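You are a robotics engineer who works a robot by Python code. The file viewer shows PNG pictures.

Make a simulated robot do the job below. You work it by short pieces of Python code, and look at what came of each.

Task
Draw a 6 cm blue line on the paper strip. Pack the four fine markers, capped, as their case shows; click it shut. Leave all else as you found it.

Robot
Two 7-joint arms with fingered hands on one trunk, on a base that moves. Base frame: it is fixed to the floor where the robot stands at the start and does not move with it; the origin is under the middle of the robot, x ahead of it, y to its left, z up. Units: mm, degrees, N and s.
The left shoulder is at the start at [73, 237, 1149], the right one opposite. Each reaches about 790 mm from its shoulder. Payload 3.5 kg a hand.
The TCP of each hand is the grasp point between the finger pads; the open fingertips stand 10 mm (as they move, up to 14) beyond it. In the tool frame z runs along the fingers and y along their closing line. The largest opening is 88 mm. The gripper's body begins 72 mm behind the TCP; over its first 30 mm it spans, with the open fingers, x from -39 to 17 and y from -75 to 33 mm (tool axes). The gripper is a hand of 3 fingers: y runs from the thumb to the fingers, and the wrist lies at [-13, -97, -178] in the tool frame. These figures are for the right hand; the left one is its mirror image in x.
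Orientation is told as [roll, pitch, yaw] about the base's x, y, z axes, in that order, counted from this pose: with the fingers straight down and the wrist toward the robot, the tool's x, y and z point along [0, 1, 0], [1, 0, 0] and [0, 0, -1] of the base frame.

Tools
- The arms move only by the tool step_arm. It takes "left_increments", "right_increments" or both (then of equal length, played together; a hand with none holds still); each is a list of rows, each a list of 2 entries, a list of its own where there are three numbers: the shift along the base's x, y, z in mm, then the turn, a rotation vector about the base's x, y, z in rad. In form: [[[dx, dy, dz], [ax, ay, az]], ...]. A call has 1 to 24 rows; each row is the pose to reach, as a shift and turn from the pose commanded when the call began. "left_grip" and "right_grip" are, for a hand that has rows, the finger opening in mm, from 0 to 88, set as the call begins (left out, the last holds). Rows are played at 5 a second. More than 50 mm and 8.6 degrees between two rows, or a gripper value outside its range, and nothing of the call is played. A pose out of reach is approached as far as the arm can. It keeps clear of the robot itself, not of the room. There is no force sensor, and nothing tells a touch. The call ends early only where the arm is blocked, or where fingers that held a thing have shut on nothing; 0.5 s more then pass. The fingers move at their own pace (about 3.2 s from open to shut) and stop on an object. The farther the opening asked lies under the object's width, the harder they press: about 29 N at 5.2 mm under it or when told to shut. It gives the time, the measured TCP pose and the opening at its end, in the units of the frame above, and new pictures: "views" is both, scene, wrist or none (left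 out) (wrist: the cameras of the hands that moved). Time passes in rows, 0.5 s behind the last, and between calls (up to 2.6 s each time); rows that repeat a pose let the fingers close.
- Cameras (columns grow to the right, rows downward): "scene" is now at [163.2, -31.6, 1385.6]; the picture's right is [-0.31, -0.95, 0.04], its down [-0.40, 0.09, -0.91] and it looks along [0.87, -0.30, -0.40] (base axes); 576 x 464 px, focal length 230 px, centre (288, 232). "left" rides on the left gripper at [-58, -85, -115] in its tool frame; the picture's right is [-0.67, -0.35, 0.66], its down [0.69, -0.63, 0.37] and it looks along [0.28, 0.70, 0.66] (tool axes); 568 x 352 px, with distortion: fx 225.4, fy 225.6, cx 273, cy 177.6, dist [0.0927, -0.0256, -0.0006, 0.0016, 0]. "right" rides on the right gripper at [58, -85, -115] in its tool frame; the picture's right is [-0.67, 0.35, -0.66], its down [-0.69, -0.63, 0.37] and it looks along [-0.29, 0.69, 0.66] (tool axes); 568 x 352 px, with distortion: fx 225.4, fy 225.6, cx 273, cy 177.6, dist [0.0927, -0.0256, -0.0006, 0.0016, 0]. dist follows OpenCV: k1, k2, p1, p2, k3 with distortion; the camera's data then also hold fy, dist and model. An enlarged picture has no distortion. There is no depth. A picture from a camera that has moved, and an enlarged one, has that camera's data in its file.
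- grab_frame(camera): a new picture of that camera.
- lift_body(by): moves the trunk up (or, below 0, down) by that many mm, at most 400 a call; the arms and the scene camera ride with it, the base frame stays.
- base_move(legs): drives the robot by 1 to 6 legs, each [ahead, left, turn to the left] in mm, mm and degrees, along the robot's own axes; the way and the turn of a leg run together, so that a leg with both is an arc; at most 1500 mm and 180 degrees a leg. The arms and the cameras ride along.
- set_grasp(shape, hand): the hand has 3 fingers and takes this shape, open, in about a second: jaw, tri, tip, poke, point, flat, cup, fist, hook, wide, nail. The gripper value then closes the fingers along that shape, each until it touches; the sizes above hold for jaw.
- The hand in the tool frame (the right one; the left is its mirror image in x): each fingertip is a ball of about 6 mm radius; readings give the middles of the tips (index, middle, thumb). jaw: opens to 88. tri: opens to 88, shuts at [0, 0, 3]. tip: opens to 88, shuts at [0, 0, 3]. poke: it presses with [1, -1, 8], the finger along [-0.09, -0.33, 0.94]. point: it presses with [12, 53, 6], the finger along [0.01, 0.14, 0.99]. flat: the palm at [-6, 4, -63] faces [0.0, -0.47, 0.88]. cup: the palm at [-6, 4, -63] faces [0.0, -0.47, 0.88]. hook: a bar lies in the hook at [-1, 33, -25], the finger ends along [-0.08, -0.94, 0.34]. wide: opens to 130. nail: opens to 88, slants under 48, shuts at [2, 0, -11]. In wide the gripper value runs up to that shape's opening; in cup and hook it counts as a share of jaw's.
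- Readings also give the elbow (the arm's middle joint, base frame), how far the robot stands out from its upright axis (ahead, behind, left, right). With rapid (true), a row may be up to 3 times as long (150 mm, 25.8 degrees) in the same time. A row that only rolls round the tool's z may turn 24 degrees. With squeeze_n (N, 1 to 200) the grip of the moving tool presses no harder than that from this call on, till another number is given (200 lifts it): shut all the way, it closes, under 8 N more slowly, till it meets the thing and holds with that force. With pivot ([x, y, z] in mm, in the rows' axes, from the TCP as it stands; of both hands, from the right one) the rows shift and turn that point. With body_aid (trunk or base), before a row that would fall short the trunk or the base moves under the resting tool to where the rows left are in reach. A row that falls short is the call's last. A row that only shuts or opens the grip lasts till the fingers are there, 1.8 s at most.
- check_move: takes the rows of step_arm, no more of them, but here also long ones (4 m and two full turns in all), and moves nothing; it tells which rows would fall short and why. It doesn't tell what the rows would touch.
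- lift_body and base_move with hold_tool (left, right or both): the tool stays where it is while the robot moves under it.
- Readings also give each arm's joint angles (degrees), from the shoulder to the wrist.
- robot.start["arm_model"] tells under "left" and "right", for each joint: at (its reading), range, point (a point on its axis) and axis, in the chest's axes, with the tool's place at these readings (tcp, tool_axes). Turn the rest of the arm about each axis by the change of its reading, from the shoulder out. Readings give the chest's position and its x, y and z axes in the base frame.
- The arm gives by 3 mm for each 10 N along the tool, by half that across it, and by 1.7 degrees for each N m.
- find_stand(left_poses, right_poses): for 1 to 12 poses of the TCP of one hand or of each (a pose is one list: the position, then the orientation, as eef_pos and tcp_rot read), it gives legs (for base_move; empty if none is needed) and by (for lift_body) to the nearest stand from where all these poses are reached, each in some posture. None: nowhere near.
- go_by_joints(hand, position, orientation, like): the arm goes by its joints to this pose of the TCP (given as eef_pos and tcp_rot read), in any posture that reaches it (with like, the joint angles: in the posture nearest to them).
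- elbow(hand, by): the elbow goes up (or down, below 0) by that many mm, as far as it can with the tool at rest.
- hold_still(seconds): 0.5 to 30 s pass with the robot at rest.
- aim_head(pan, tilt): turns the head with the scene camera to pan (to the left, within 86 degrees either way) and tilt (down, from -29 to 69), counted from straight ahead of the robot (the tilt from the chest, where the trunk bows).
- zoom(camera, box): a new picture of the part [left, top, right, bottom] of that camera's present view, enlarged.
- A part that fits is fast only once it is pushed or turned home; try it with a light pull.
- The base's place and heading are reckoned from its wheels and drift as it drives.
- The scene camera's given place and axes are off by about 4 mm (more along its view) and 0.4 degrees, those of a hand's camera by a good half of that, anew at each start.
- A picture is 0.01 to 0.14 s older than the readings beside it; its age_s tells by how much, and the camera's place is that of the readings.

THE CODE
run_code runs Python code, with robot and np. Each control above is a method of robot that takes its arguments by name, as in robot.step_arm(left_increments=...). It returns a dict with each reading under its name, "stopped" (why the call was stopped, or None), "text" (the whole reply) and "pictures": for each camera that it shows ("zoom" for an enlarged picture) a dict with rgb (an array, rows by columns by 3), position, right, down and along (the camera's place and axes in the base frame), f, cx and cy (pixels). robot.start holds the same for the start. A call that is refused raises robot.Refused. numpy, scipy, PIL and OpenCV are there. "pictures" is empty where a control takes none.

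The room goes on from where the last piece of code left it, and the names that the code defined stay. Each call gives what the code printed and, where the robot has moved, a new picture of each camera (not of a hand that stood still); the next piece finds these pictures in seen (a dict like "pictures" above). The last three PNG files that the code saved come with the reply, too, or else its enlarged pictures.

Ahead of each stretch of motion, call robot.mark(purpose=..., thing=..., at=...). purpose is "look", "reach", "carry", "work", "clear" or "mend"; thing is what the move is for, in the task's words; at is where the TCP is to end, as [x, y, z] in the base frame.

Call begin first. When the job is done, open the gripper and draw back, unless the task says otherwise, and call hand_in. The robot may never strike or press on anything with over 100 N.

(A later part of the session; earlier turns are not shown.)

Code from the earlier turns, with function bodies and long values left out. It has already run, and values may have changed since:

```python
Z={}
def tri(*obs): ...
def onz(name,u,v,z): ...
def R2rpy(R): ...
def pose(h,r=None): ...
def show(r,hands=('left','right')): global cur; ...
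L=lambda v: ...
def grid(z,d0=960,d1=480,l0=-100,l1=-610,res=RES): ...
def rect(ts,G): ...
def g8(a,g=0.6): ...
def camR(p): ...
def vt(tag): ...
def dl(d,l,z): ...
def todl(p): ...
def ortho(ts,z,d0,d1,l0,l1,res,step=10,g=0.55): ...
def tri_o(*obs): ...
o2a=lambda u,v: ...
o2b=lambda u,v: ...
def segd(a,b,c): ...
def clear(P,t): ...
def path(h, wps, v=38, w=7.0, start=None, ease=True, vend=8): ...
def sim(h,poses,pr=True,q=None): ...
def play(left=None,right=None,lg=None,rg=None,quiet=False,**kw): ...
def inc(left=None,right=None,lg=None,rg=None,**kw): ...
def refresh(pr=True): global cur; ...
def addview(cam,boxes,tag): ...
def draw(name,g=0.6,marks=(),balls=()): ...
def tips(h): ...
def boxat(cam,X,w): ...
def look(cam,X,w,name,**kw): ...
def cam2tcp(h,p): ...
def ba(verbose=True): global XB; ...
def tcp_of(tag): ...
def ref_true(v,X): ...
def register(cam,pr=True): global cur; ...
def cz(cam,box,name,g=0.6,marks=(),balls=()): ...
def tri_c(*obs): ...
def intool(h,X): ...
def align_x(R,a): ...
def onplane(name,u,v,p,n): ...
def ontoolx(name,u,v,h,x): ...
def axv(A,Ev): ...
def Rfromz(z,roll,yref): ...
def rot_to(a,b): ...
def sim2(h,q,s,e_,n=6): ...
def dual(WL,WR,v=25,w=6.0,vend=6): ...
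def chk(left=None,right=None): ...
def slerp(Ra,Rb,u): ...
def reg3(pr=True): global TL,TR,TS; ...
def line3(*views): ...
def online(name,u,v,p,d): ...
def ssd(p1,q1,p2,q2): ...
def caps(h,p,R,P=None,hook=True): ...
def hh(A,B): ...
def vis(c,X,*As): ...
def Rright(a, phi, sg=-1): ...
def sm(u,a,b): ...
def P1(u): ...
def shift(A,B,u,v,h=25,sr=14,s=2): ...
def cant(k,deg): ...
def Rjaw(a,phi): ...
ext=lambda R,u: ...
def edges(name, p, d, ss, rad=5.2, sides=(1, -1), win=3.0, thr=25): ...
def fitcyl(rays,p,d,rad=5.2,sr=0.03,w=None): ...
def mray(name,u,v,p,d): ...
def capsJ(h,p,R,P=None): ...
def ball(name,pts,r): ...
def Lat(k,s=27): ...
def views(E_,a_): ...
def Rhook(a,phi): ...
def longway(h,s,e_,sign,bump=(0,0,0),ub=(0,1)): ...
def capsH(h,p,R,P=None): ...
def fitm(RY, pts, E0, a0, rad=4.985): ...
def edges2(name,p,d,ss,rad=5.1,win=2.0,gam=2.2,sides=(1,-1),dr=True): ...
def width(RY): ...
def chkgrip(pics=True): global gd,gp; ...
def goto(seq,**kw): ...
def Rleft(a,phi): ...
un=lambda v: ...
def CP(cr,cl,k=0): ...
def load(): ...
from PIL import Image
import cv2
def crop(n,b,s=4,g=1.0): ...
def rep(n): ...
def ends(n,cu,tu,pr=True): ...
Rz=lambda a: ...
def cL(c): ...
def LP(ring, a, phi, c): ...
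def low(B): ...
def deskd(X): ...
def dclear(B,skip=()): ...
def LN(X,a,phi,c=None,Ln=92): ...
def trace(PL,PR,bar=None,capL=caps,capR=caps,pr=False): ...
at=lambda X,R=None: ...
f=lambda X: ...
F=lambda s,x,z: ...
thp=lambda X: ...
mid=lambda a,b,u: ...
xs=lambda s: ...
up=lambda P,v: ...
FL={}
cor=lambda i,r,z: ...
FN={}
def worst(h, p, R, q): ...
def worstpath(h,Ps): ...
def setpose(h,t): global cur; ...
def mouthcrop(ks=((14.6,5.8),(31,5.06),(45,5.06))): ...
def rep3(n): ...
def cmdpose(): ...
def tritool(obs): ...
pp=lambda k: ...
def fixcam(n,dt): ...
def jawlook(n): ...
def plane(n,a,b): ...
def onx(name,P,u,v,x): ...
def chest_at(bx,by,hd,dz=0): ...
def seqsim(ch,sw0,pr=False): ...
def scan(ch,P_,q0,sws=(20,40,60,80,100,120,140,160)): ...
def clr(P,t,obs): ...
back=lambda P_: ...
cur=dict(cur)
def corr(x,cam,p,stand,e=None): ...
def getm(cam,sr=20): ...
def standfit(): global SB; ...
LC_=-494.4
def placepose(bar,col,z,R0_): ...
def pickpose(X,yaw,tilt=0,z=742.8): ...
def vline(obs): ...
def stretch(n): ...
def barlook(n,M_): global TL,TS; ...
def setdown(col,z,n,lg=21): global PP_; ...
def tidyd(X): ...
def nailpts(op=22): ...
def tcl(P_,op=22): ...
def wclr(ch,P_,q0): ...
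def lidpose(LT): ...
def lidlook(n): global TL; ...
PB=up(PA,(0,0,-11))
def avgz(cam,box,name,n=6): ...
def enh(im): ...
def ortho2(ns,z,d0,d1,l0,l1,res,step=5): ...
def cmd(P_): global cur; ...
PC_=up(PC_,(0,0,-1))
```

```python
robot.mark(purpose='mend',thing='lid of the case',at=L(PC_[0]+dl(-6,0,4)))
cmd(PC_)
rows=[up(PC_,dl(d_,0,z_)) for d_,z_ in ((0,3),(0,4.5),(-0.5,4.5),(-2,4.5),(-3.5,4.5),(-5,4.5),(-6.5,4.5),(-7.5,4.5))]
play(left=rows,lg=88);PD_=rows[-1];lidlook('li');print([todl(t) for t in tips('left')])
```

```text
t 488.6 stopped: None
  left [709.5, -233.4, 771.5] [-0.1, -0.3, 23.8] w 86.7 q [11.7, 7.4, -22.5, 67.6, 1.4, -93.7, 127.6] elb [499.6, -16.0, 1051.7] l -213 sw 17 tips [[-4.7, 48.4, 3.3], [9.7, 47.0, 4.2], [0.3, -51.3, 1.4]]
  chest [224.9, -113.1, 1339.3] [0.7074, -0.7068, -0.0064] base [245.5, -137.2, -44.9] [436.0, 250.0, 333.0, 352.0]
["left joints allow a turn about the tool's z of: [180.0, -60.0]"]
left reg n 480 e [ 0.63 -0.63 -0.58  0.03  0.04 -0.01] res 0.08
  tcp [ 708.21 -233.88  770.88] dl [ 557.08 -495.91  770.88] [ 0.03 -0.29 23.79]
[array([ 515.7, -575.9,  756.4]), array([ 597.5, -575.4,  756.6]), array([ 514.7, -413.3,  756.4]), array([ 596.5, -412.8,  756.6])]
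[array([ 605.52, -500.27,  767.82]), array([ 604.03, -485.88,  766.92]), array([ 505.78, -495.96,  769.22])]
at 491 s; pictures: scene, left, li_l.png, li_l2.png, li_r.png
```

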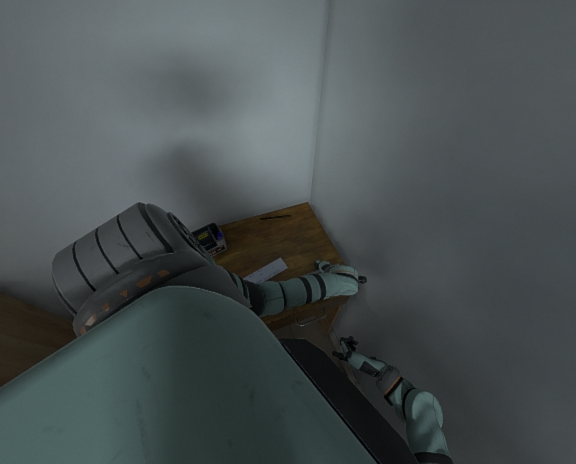

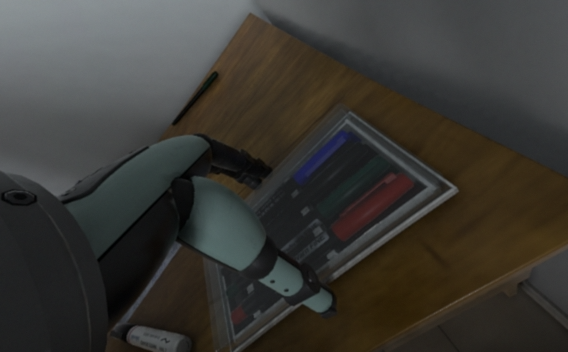

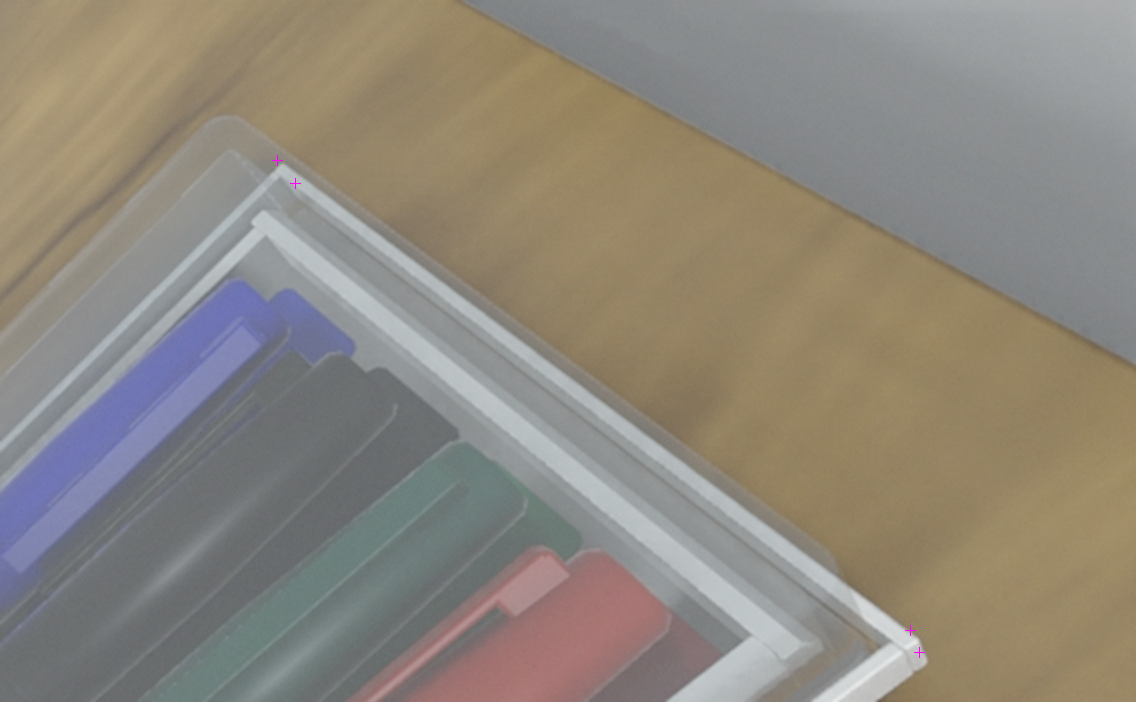

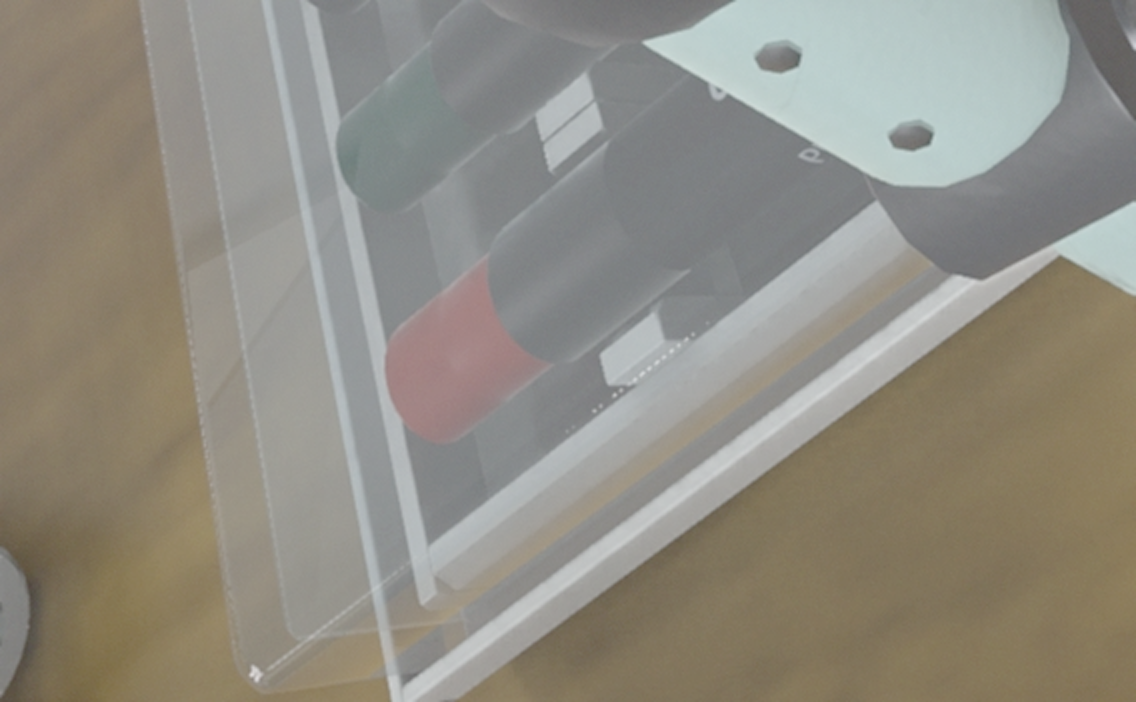

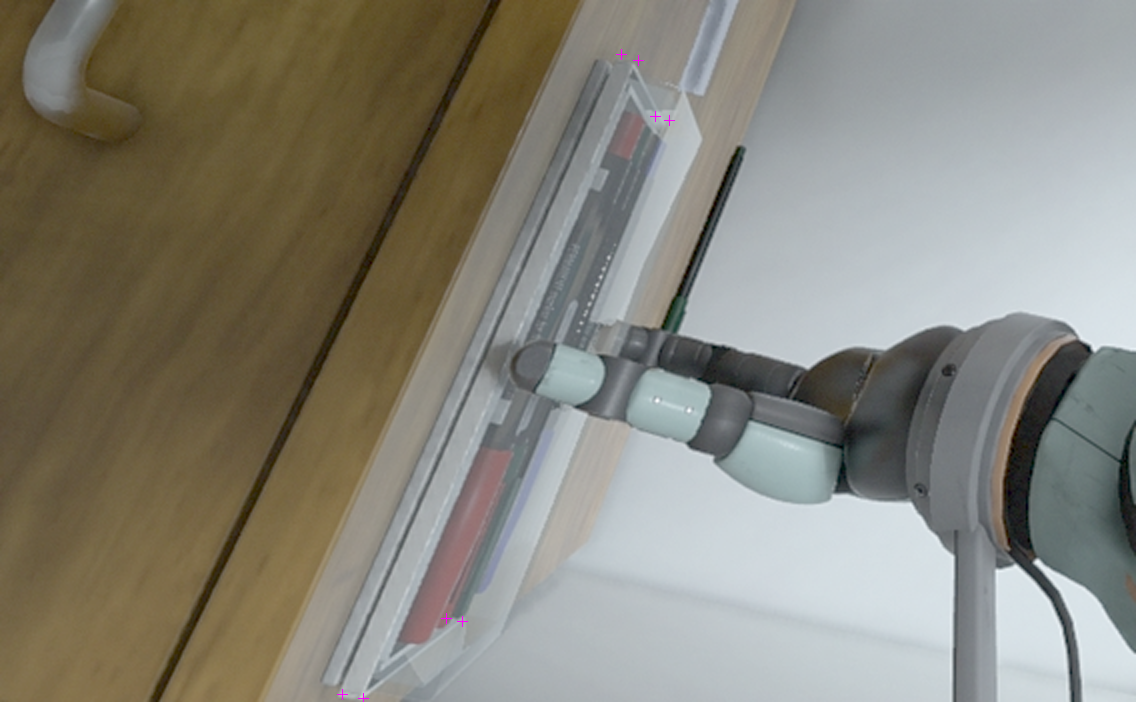

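```python
bG1=boxat('right',dl(520,-555,758),96);bG2=boxat('right',dl(520,-435,758),96)
def gap(n):
    cz('right',bG1,n+'_a',g=0.5);cz('right',bG2,n+'_b',g=0.5)
gap('gp0')
cs_=[onz(n_,u,v,759.0) for n_,u,v in (('li_l',282,163),('li_l',921,639),('li_l2',399,704))];print([todl(c) for c in cs_])
CL_=todl((cs_[0]+cs_[2])/2);print(CL_)
cmd(PD_);off_=PD_[0]-np.array([708.21,-233.88,770.88]);print(off_)
PT=(dl(CL_[0]+0.5,CL_[1]-1.5,784)+off_*[1,1,0],PD_[1])
robot.mark(purpose='work',thing='lid of the case',at=L(PT[0]+[0,0,-5]))
play(left=[up(PD_,dl(1,0,6)),up(PD_,dl(1,0,15)),up(PT,(0,0,4))]);cmd(up(PT,(0,0,4)))
play(left=[up(PT,(0,0,z_)) for z_ in (4,4,3.5,3,2.5,2,1,0,-1)],lg=30,squeeze_n=200);PT1=up(PT,(0,0,-1));TL=register('left');print([todl(t) for t in tips('left')])
look('right',dl(545,LC_,775),200,'lj_r',g=0.5);
```

```text
[array([ 599.14, -575.87,  759.  ]), array([ 515.58, -576.24,  759.  ]), array([ 515.68, -412.43,  759.  ])]
[ 557.41 -494.15  759.  ]
[-0.37  0.12 -1.45]
t 494.6 stopped: None
  left [711.0, -233.1, 788.4] [-0.1, -0.3, 23.8] w 87.7 q [10.7, 8.0, -22.0, 72.7, 3.6, -97.8, 126.9] elb [498.8, -8.8, 1047.0] l -206 sw 17 tips [[-4.9, 49.7, 1.9], [8.7, 49.9, 3.0], [0.3, -51.3, 1.4]]
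  chest [224.9, -113.0, 1339.4] [0.7074, -0.7068, -0.0064] base [245.5, -137.2, -44.9] [437.0, 250.0, 336.0, 352.0]
["left joints allow a turn about the tool's z of: [190.0, -60.0]"]
t 498.0 stopped: None
  left [710.2, -234.0, 785.8] [-0.1, -0.3, 23.8] w 29.5 q [10.9, 8.0, -22.2, 71.8, 3.2, -97.1, 127.1] elb [500.6, -9.9, 1051.3] l -208 sw 17 tips [[-5.1, 21.1, 3.2], [9.2, 20.8, 3.1], [-0.3, -20.3, 3.2]]
  chest [224.8, -113.1, 1339.4] [0.7074, -0.7068, -0.0064] base [245.5, -137.2, -44.9] [437.0, 250.0, 336.0, 352.0]
["left joints allow a turn about the tool's z of: [190.0, -60.0]"]
left reg n 465 e [ 1.05 -1.89  1.23  0.09  0.04  0.11] res 0.09
  tcp [ 710.24 -234.24  787.87] dl [ 558.8  -497.05  787.87] [ 0.12 -0.21 23.78]
[array([ 579.94, -502.  ,  784.74]), array([ 579.55, -487.7 ,  784.86]), array([ 538.51, -497.47,  784.59])]
at 499 s; pictures: scene, left, gp0_a.png, gp0_b.png, lj_r.png
```

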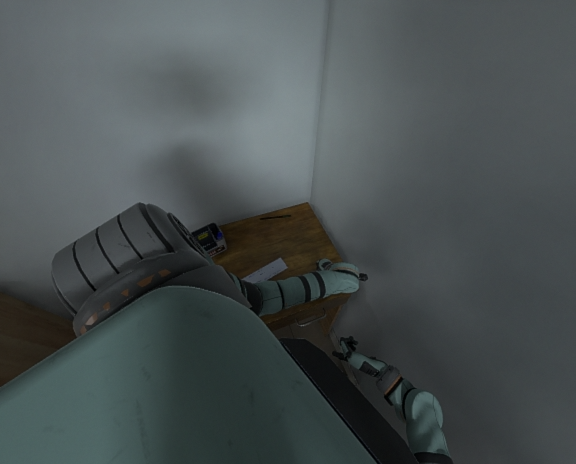

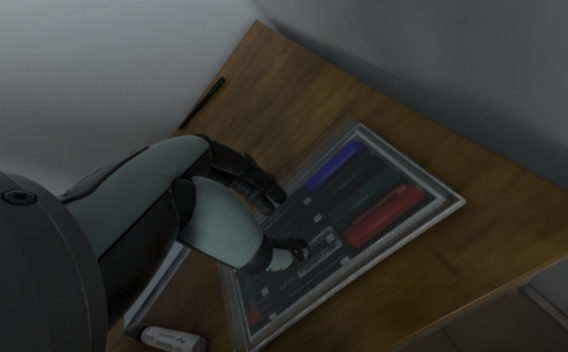

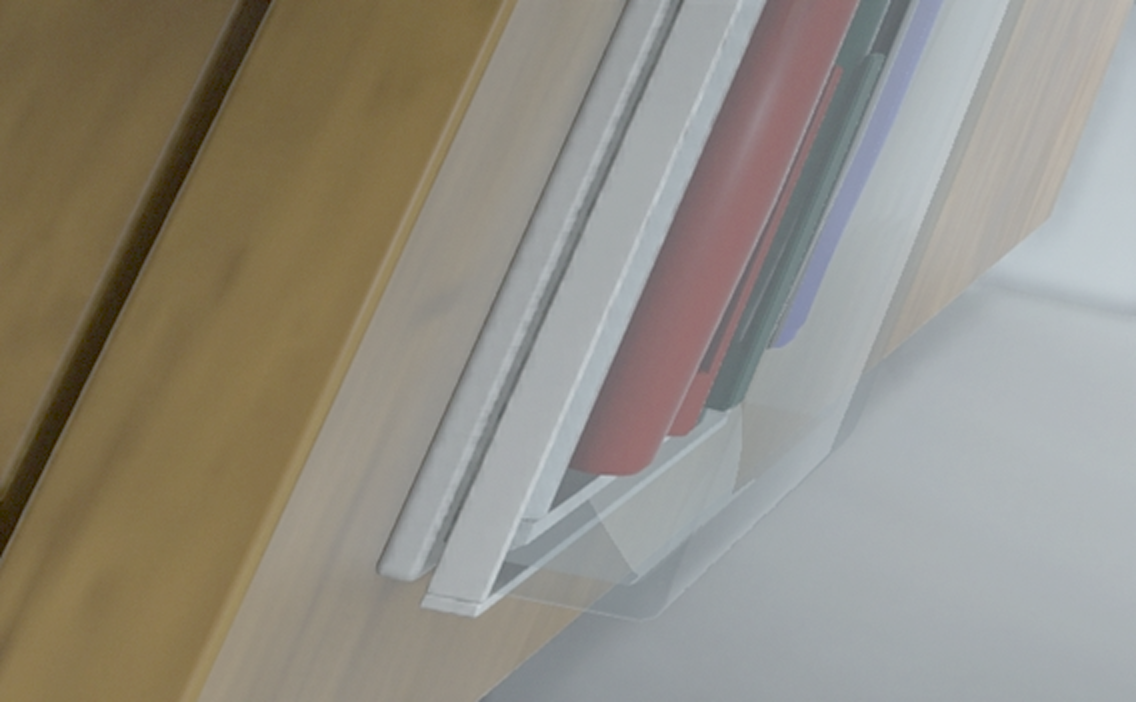

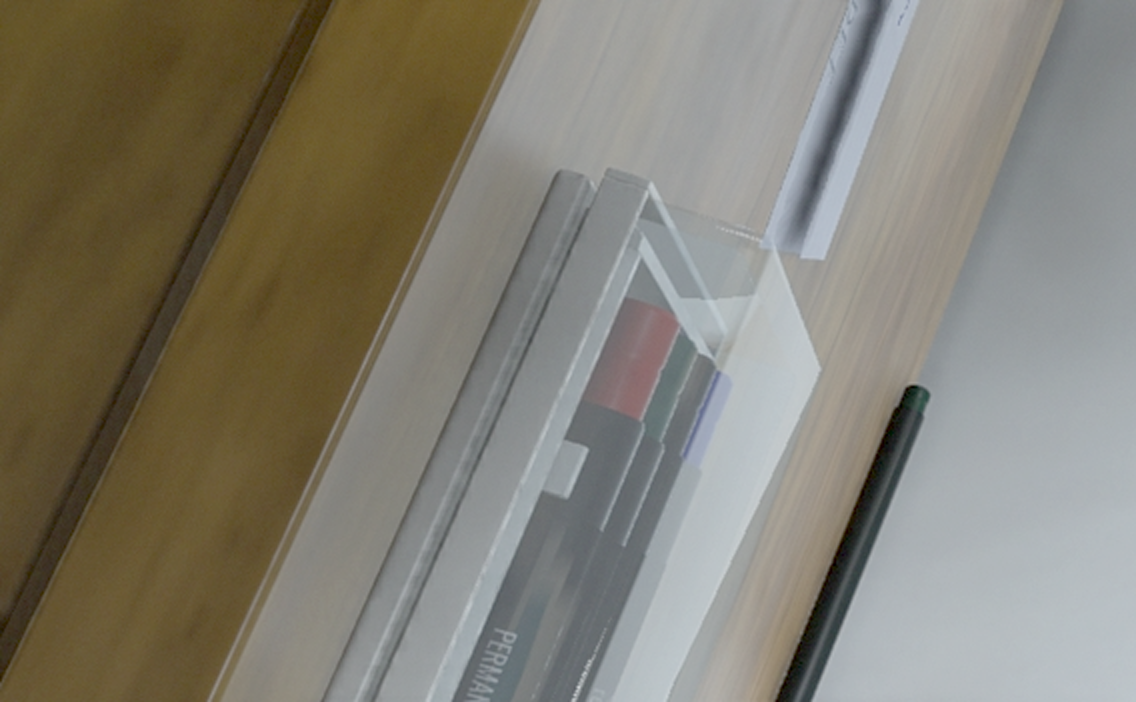

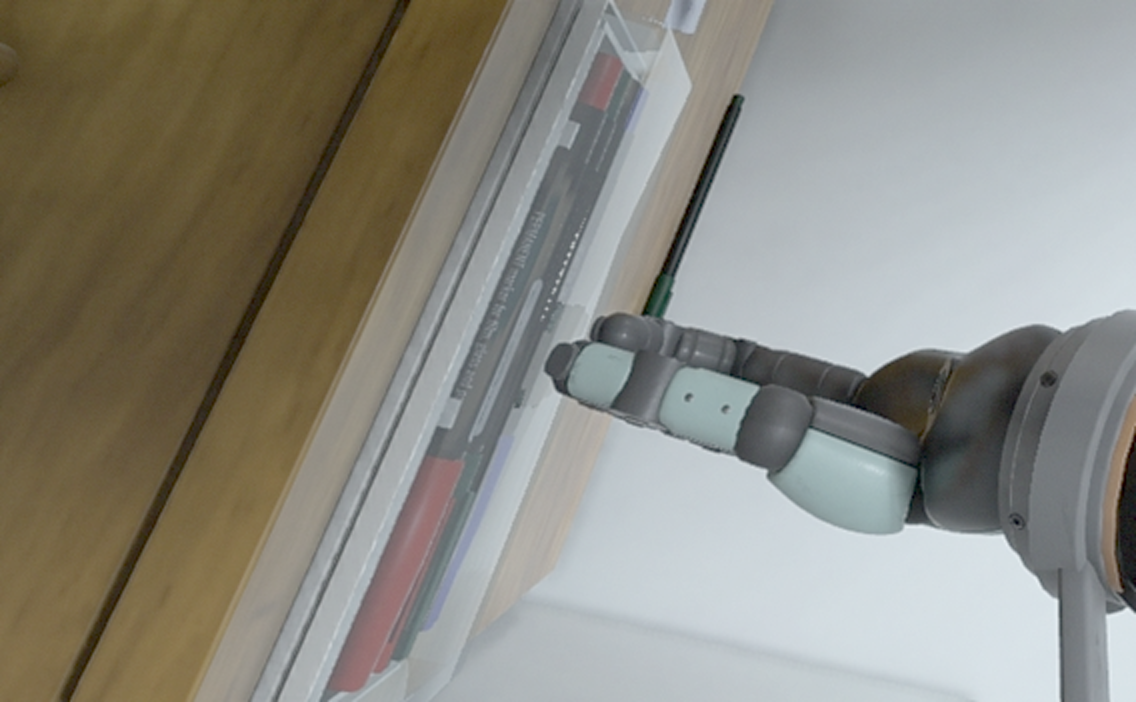

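```python
cmd(PT1)
play(left=[up(PT1,dl(-0.7,0.5,z_)) for z_ in (-3,-6,-8.5,-11,-13,-14.5)]);PT2=up(PT1,dl(-0.7,0.5,-14.5));TL=register('left');print([todl(t) for t in tips('left')])
gap('gp1');look('right',dl(545,LC_,775),200,'lk_r',g=0.5);
```

```text
t 503.1 stopped: None
  left [712.6, -232.3, 782.0] [-0.4, -1.1, 23.8] w 26.9 q [11.6, 8.0, -22.6, 69.5, 2.0, -95.3, 127.7] elb [504.5, -15.0, 1052.6] l -214 sw 18 tips [[-5.5, 19.3, 2.1], [9.0, 16.2, 2.2], [-1.5, -8.3, -1.0]]
  chest [221.0, -112.8, 1339.5] [0.7075, -0.7067, -0.0038] base [245.5, -137.1, -44.9] [436.0, 250.0, 335.0, 353.0]
["left joints allow a turn about the tool's z of: [180.0, -60.0]"]
left reg n 529 e [-0.17 -0.37 -0.46  0.01  0.05  0.09] res 0.09
  tcp [ 711.69 -232.33  779.99] dl [ 560.88 -495.87  779.99] [-0.35 -1.13 23.9 ]
[array([ 580.27, -501.21,  778.3 ]), array([ 577.05, -486.74,  778.05]), array([ 552.58, -497.43,  780.83])]
at 505 s; pictures: scene, left, gp1_a.png, gp1_b.png, lk_r.png
```

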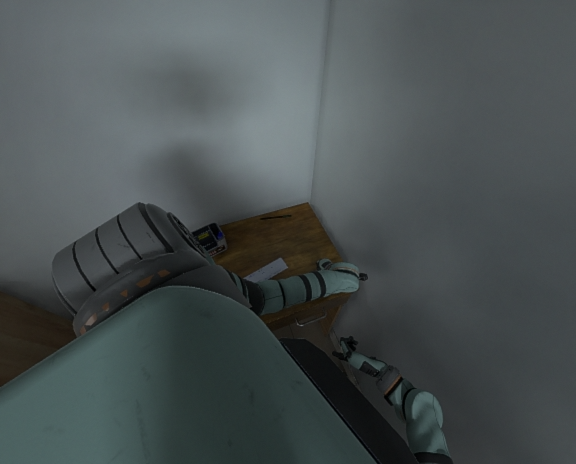

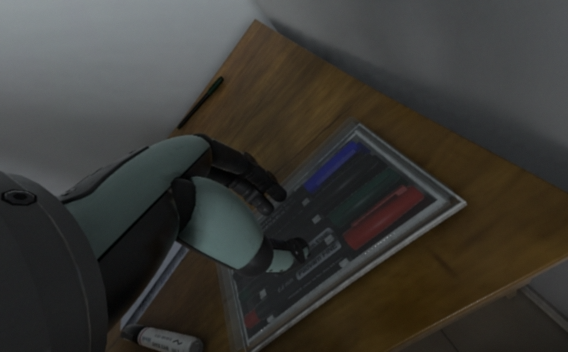

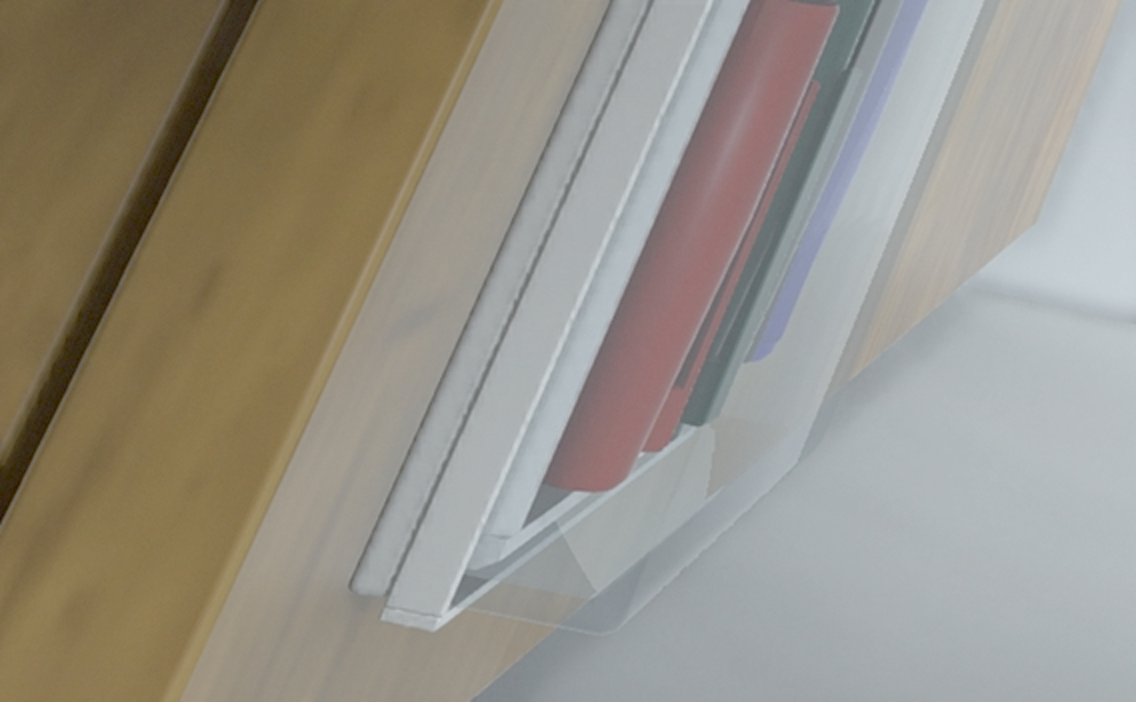

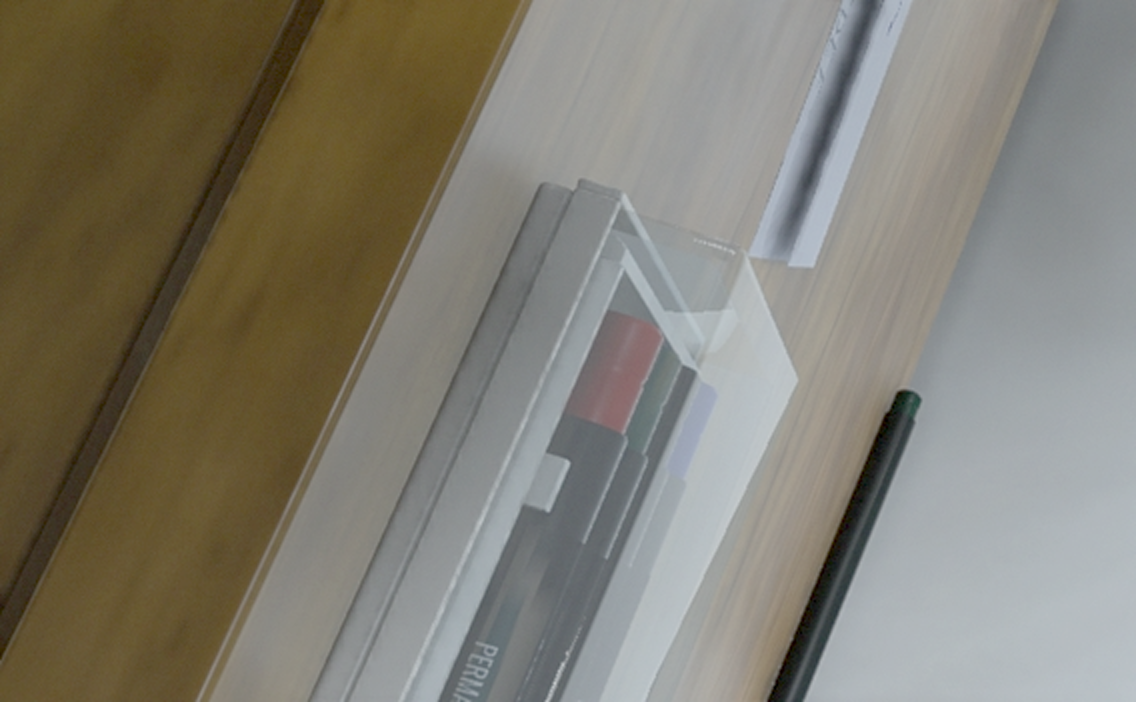

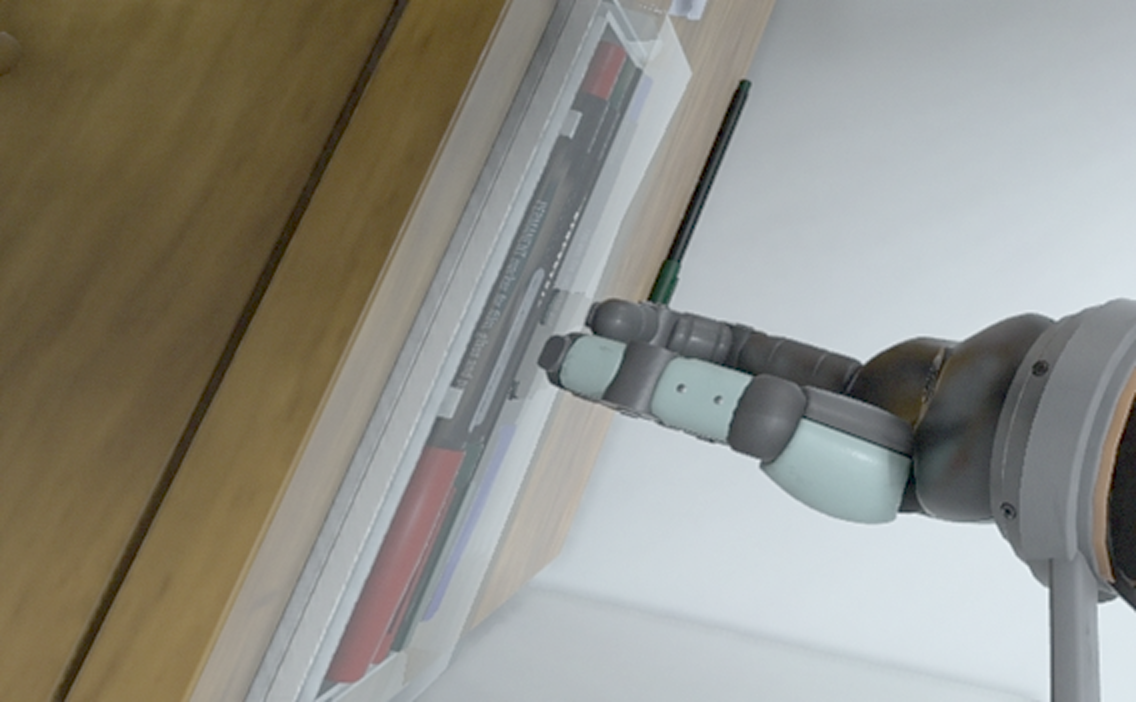

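```python
cmd(PT2)
play(left=[up(PT2,(0,0,z_)) for z_ in (5,10,14)]);PT3=up(PT2,(0,0,14));cmd(PT3)
robot.mark(purpose='reach',thing='lid of the case',at=L(dl(558,-496,768)))
r=robot.step_arm(left_increments=[[[0,0,0],[0,0,0]]],left_grip=96);show(r,['left']);TL=register('left');print([todl(t) for t in tips('left')])
cz('left',[310,100,490,212],'ll_l',g=0.5);gap('gp2')
```

```text
t 509.1 stopped: None
  left [709.3, -232.4, 783.9] [0.1, 0.0, 23.7] w 30.6 q [10.9, 7.7, -21.6, 71.5, 3.0, -96.8, 126.4] elb [497.9, -11.7, 1050.6] l -208 sw 16 tips [[-5.1, 20.6, 3.3], [8.2, 21.5, 3.0], [0.1, -22.5, 1.7]]
  chest [223.6, -114.0, 1339.7] [0.7074, -0.7067, -0.0064] base [245.5, -137.2, -44.9] [437.0, 250.0, 334.0, 352.0]
["left joints allow a turn about the tool's z of: [190.0, -60.0]"]
t 510.3 stopped: None
  left [709.4, -232.3, 783.7] [0.1, 0.0, 23.7] w 94.1 q [10.9, 7.7, -21.6, 71.4, 3.0, -96.8, 126.4] elb [497.9, -11.7, 1050.6] l -208 sw 16 tips [[-4.7, 49.7, 1.4], [9.0, 54.2, 0.8], [0.0, -54.5, -1.4]]
  chest [223.7, -114.0, 1339.7] [0.7074, -0.7068, -0.0064] base [245.5, -137.2, -44.9] [437.0, 250.0, 334.0, 352.0]
["left joints allow a turn about the tool's z of: [190.0, -60.0]"]
left reg n 525 e [ 0.71  0.14 -1.3   0.07 -0.04 -0.  ] res 0.06
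  tcp [ 709.49 -232.8   783.91] dl [ 558.69 -495.43  783.91] [ 0.33 -0.05 23.74]
[array([ 608.41, -499.82,  782.53]), array([ 612.83, -486.1 ,  783.21]), array([ 504.19, -495.76,  785.26])]
at 513 s; pictures: scene, left, ll_l.png, gp2_a.png, gp2_b.png
```

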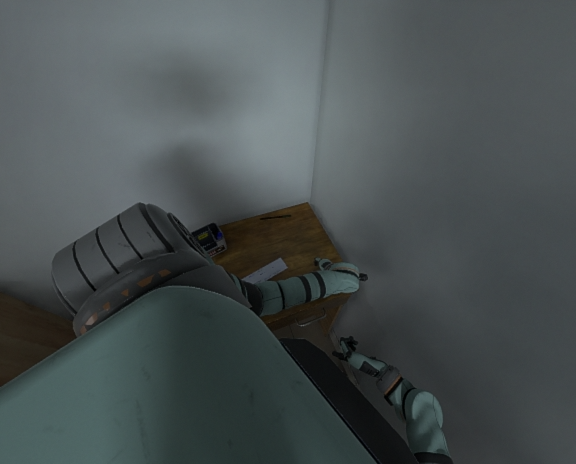

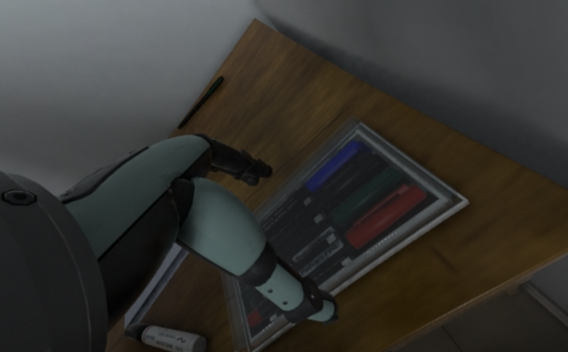

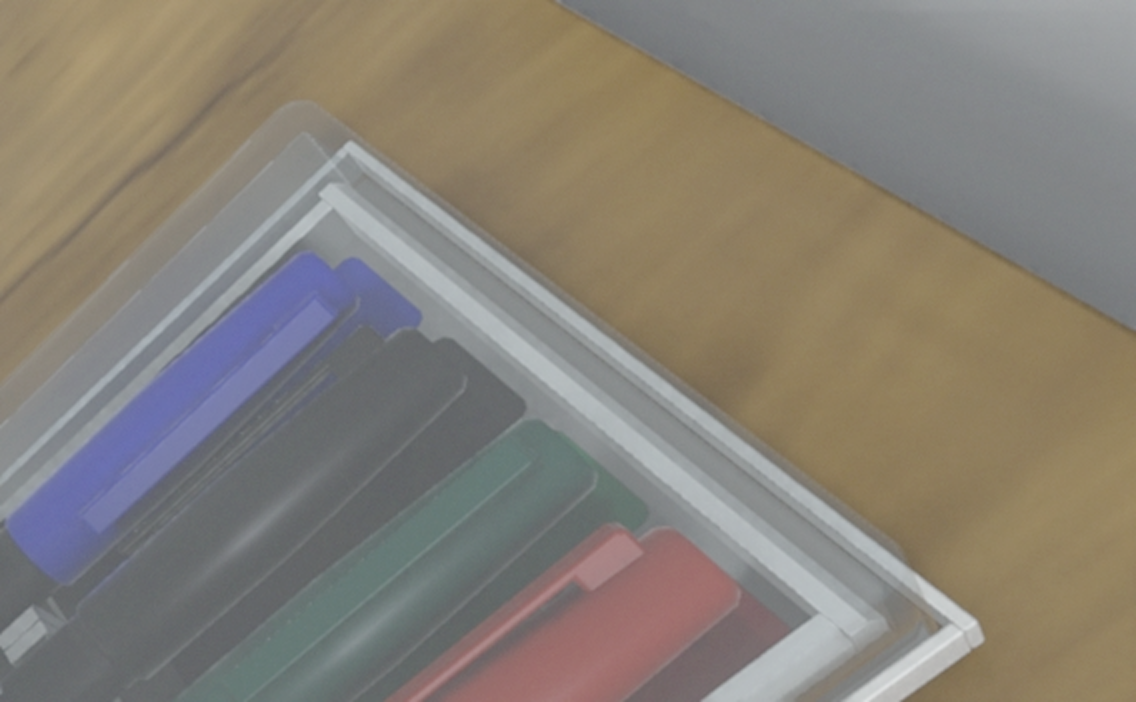

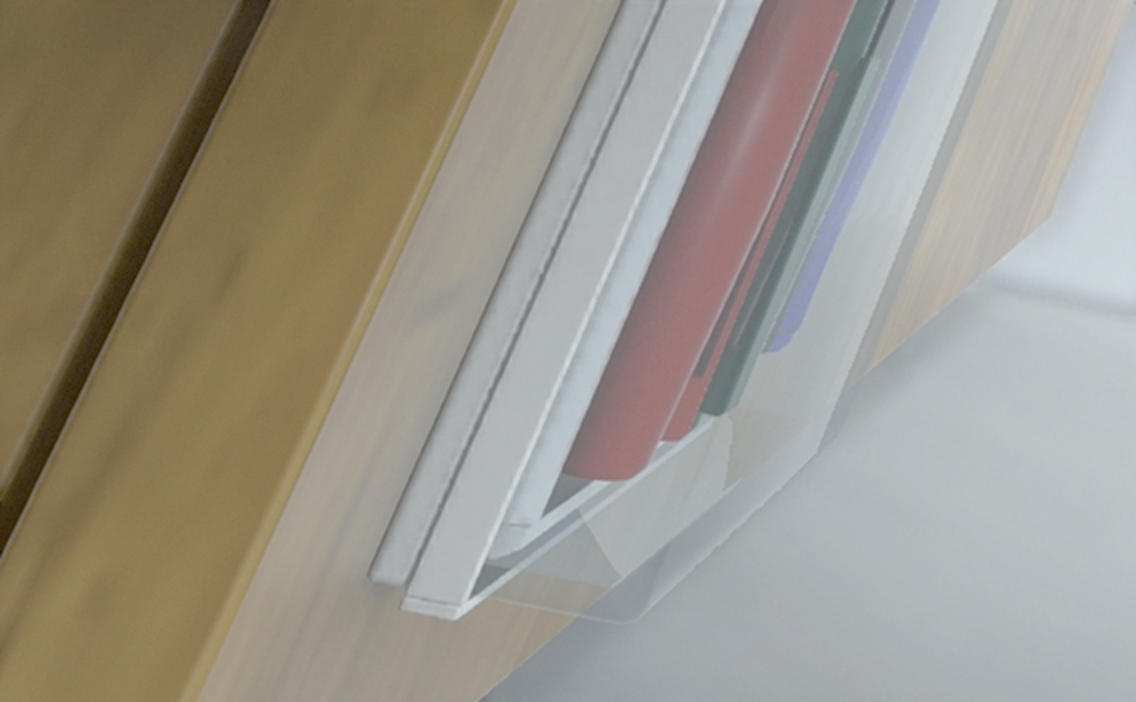

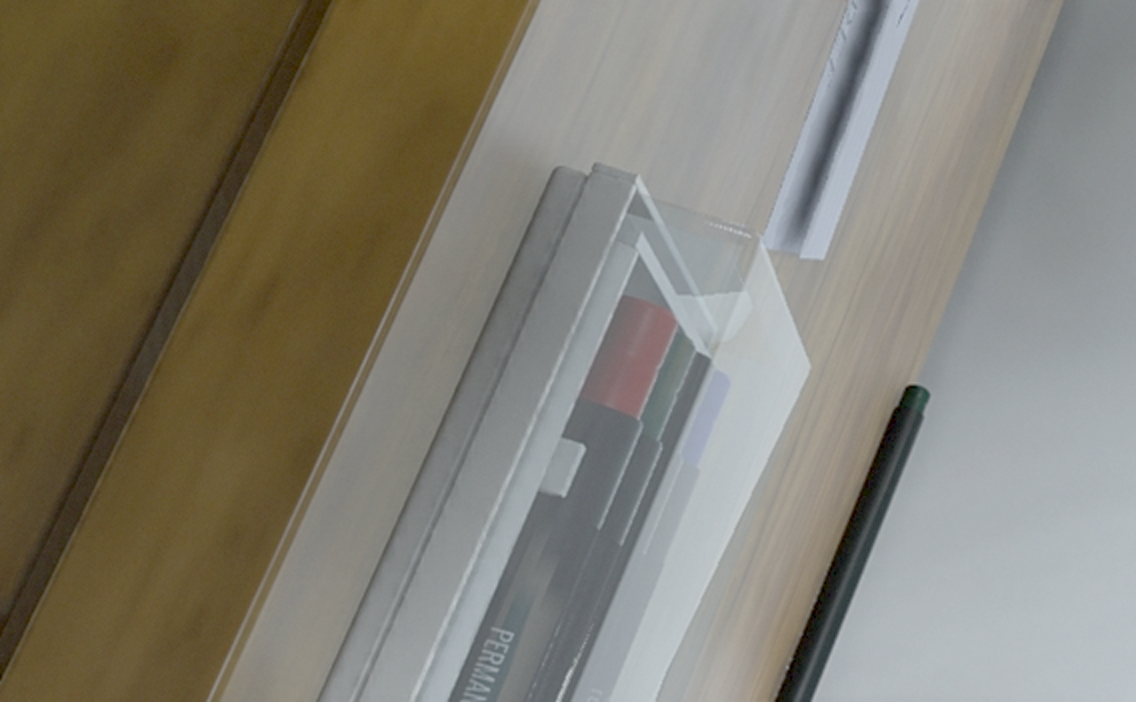

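```python
cs_=[todl(onz('ll_l',u,v,757.8)) for u,v in ((351,140),(979,620))];print(cs_)
P0=pose('left');PG=(dl((cs_[0][0]+cs_[1][0])/2+1.2,-495.6,767.3),P0[1])
play(left=[up(PG,(0,0,z_)) for z_ in (13,6,2,0)]);cmd(PG)
r=robot.step_arm(left_increments=[[[0,0,0],[0,0,0]]],left_grip=0,squeeze_n=8);show(r,['left']);cmd(PG)
robot.mark(purpose='work',thing='lid of the case',at=L(PG[0]+[0,0,7]))
play(left=[up(PG,(0,0,z_)) for z_ in (2.5,5,7)]);PG1=up(PG,(0,0,7));TL=register('left')
look('right',dl(545,LC_,765),240,'lm_r',g=0.5);gap('gp3')
```

```text
[array([ 597.43, -576.97,  757.8 ]), array([ 513.98, -577.15,  757.8 ])]
t 515.9 stopped: None
  left [708.6, -233.5, 766.3] [0.1, 0.0, 23.7] w 94.4 q [12.2, 7.4, -22.9, 66.1, 1.4, -92.8, 127.7] elb [504.0, -21.6, 1054.7] l -220 sw 17 tips [[-4.7, 49.7, 1.4], [9.0, 54.2, 0.8], [0.0, -54.5, -1.4]]
  chest [223.6, -114.0, 1339.7] [0.7074, -0.7068, -0.0064] base [245.5, -137.2, -44.9] [436.0, 250.0, 333.0, 352.0]
["left joints allow a turn about the tool's z of: [180.0, -50.0]"]
t 517.8 stopped: None
  left [707.8, -233.8, 768.8] [0.1, 0.1, 23.7] w 74.5 q [12.1, 7.4, -22.8, 66.4, 1.6, -92.9, 127.6] elb [500.9, -18.2, 1050.2] l -216 sw 17 tips [[-5.0, 41.9, 4.1], [8.7, 38.8, 3.4], [0.3, -50.6, 1.5]]
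  chest [223.1, -114.0, 1339.7] [0.7074, -0.7068, -0.0061] base [245.5, -137.2, -44.9] [436.0, 250.0, 332.0, 353.0]
["left joints allow a turn about the tool's z of: [180.0, -50.0]"]
t 519.0 stopped: None
  left [708.9, -233.7, 774.2] [0.1, 0.0, 23.7] w 75.1 q [11.6, 7.3, -22.2, 68.2, 1.8, -94.3, 127.1] elb [502.9, -16.0, 1049.5] l -214 sw 17 tips [[-4.2, 41.4, 5.0], [9.5, 38.6, 3.5], [-0.1, -51.9, 1.5]]
  chest [223.7, -114.1, 1339.7] [0.7074, -0.7067, -0.0065] base [245.5, -137.2, -44.9] [437.0, 250.0, 332.0, 352.0]
["left joints allow a turn about the tool's z of: [180.0, -60.0]"]
left reg n 497 e [0.96 0.17 0.52 0.06 0.09 0.04] res 0.08
  tcp [ 707.85 -234.18  772.8 ] dl [ 556.63 -496.04  772.8 ] [ 0.29  0.01 23.75]
at 521 s; pictures: scene, left, lm_r.png, gp3_a.png, gp3_b.png
```

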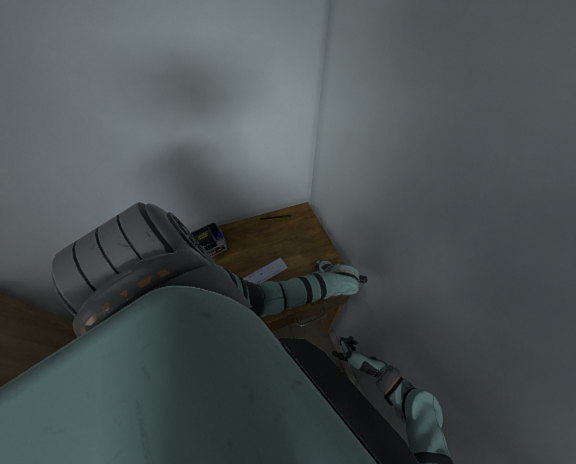

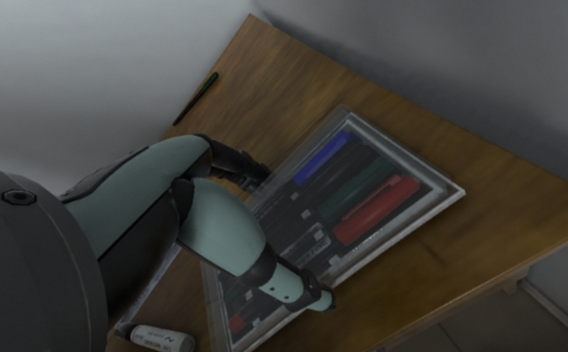

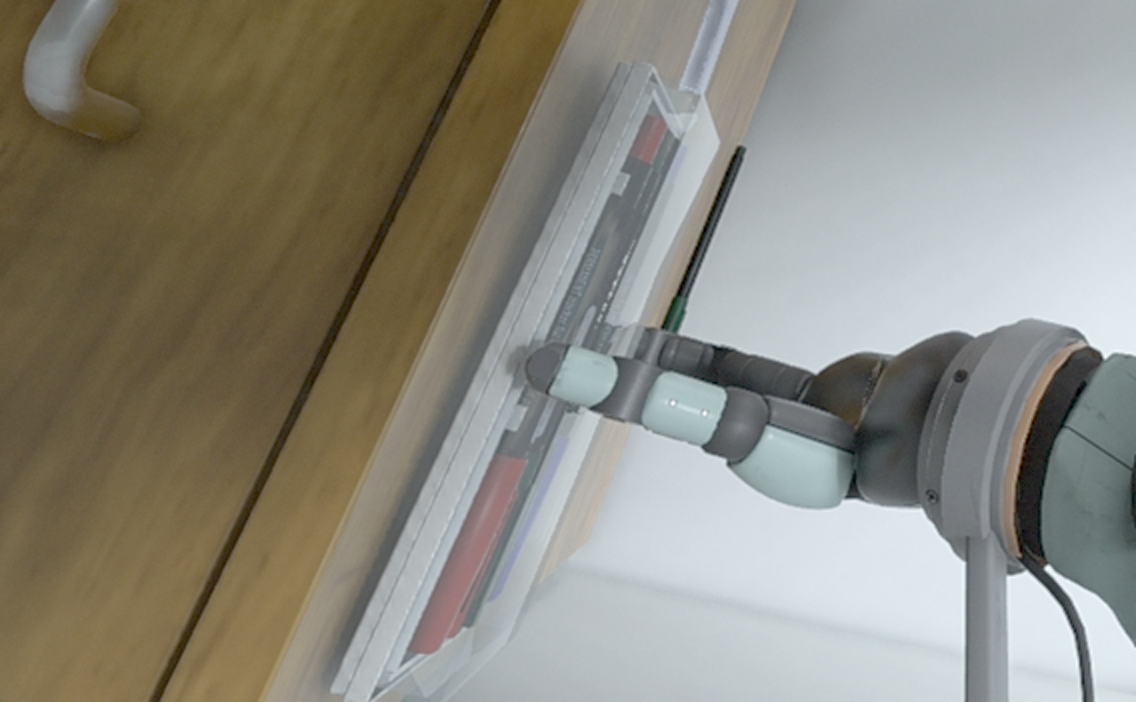

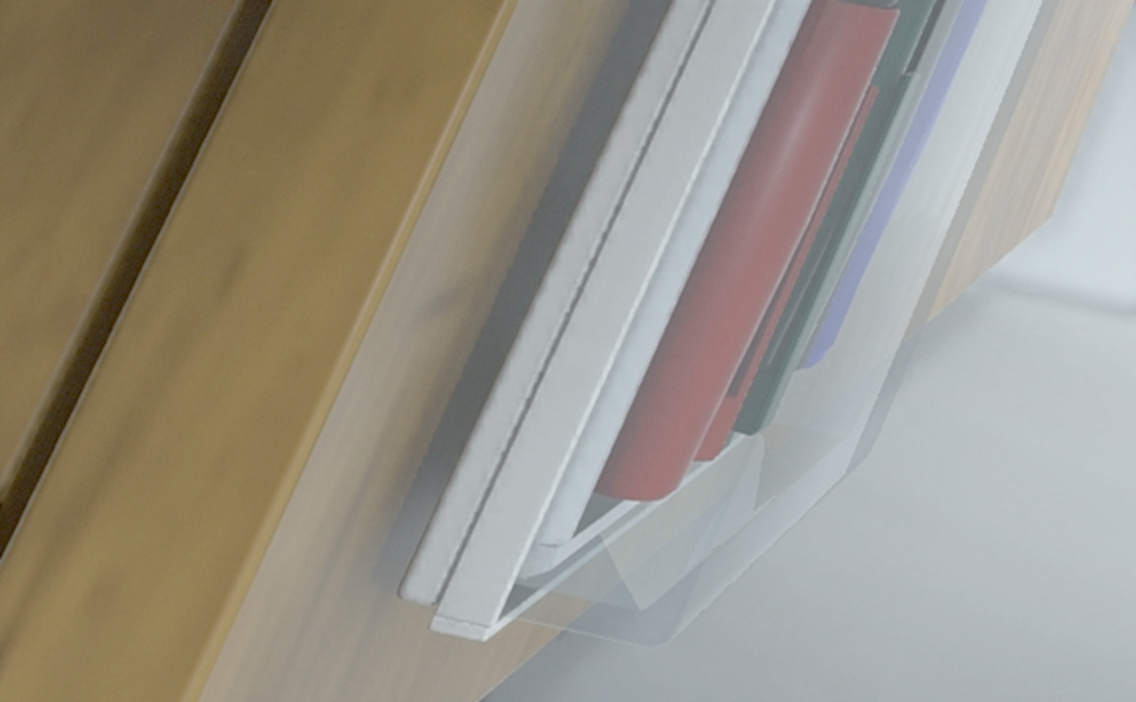

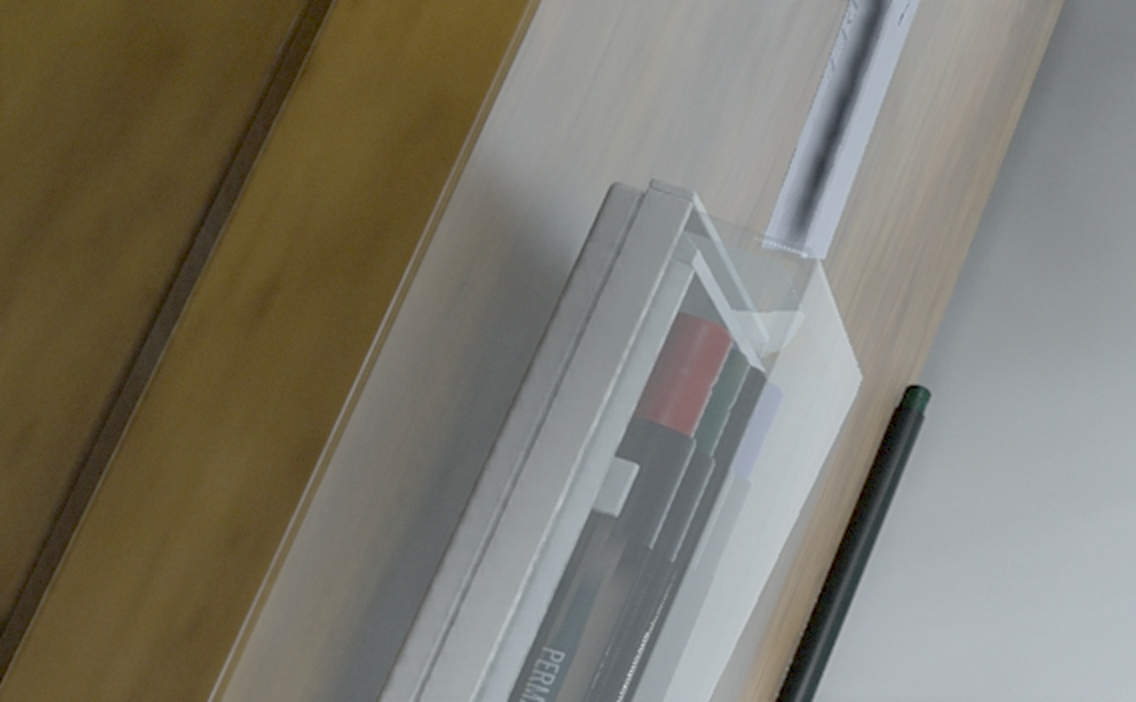

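```python
cmd(PG1);PG2=up(PG,dl(11.5,1,-0.5))
robot.mark(purpose='carry',thing='case',at=L(PG2[0]))
play(left=[up(PG,dl(4,0.3,7)),up(PG,dl(10,1,5.5)),up(PG2,(0,0,2.5)),PG2]);cmd(PG2)
robot.mark(purpose='clear',thing='case',at=L(PG2[0]+[0,0,60]))
r=robot.step_arm(left_increments=[[[0,0,0],[0,0,0]]],left_grip=104,squeeze_n=200);show(r,['left'])
look('right',dl(545,LC_,765),240,'ln_r',g=0.5)
for n in ('pot_s8','pot_c_r2'):draw(n,0.55)
print(FL,FN)
```

```text
t 522.4 stopped: None
  left [719.2, -228.6, 768.0] [0.1, -0.1, 23.7] w 74.0 q [12.4, 8.4, -22.1, 66.0, 1.8, -91.9, 126.5] elb [508.1, -16.0, 1049.8] l -216 sw 19 tips [[-4.2, 41.4, 5.0], [9.5, 38.6, 3.5], [-0.2, -50.2, 1.4]]
  chest [223.0, -113.4, 1338.6] [0.7075, -0.7067, -0.0057] base [245.5, -137.2, -44.9] [439.0, 250.0, 338.0, 352.0]
["left joints allow a turn about the tool's z of: [170.0, -50.0]"]
t 524.2 stopped: None
  left [717.8, -228.0, 766.5] [0.1, 0.0, 23.7] w 105.2 q [12.4, 8.3, -22.1, 65.8, 1.8, -91.6, 126.5] elb [508.1, -16.0, 1049.8] l -216 sw 19 tips [[-5.7, 58.3, -3.0], [9.0, 58.0, -0.9], [-1.0, -57.7, -2.6]]
  chest [225.1, -112.9, 1339.3] [0.7074, -0.7068, -0.0065] base [245.5, -137.2, -44.9] [440.0, 250.0, 339.0, 352.0]
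["left joints allow a turn about the tool's z of: [170.0, -50.0]"]
{'A': array([612.28, 176.96, 892.24]), 'B': array([570.74, 180.62, 868.91]), 'C': array([595.89, 141.59, 867.26]), 'D': array([578.62, 209.98, 871.73]), 'E': array([609.57, 208.23, 888.39]), 'F': array([644.24, 167.62, 883.88])} {'D': array([552.9 ,  66.02, 847.3 ]), 'B': array([535.3 ,  47.68, 831.98]), 'E': array([588.36,  54.36, 842.  ]), 'A': array([567.41,  17.68, 841.55]), 'C': array([544.01,  22.1 , 801.92]), 'tipC': array([544.58,   9.62, 778.56]), 'tipD': array([540.04,  47.59, 855.92]), 'leaf1': array([518.33, 121.13, 836.91]), 'leaf2': array([569.78, 119.94, 846.98]), 'leaf3': array([517.12,  91.93, 791.97]), 'leaf4': array([609.01, 101.41, 828.97]), 'rim': array([582.34, 126.13, 843.98]), 'b1': array([575.88, 171.48, 811.79]), 'b2': array([536.71, 159.56, 788.99])}
at 524 s; pictures: scene, left, ln_r.png, pot_s8.png, pot_c_r2.png
```

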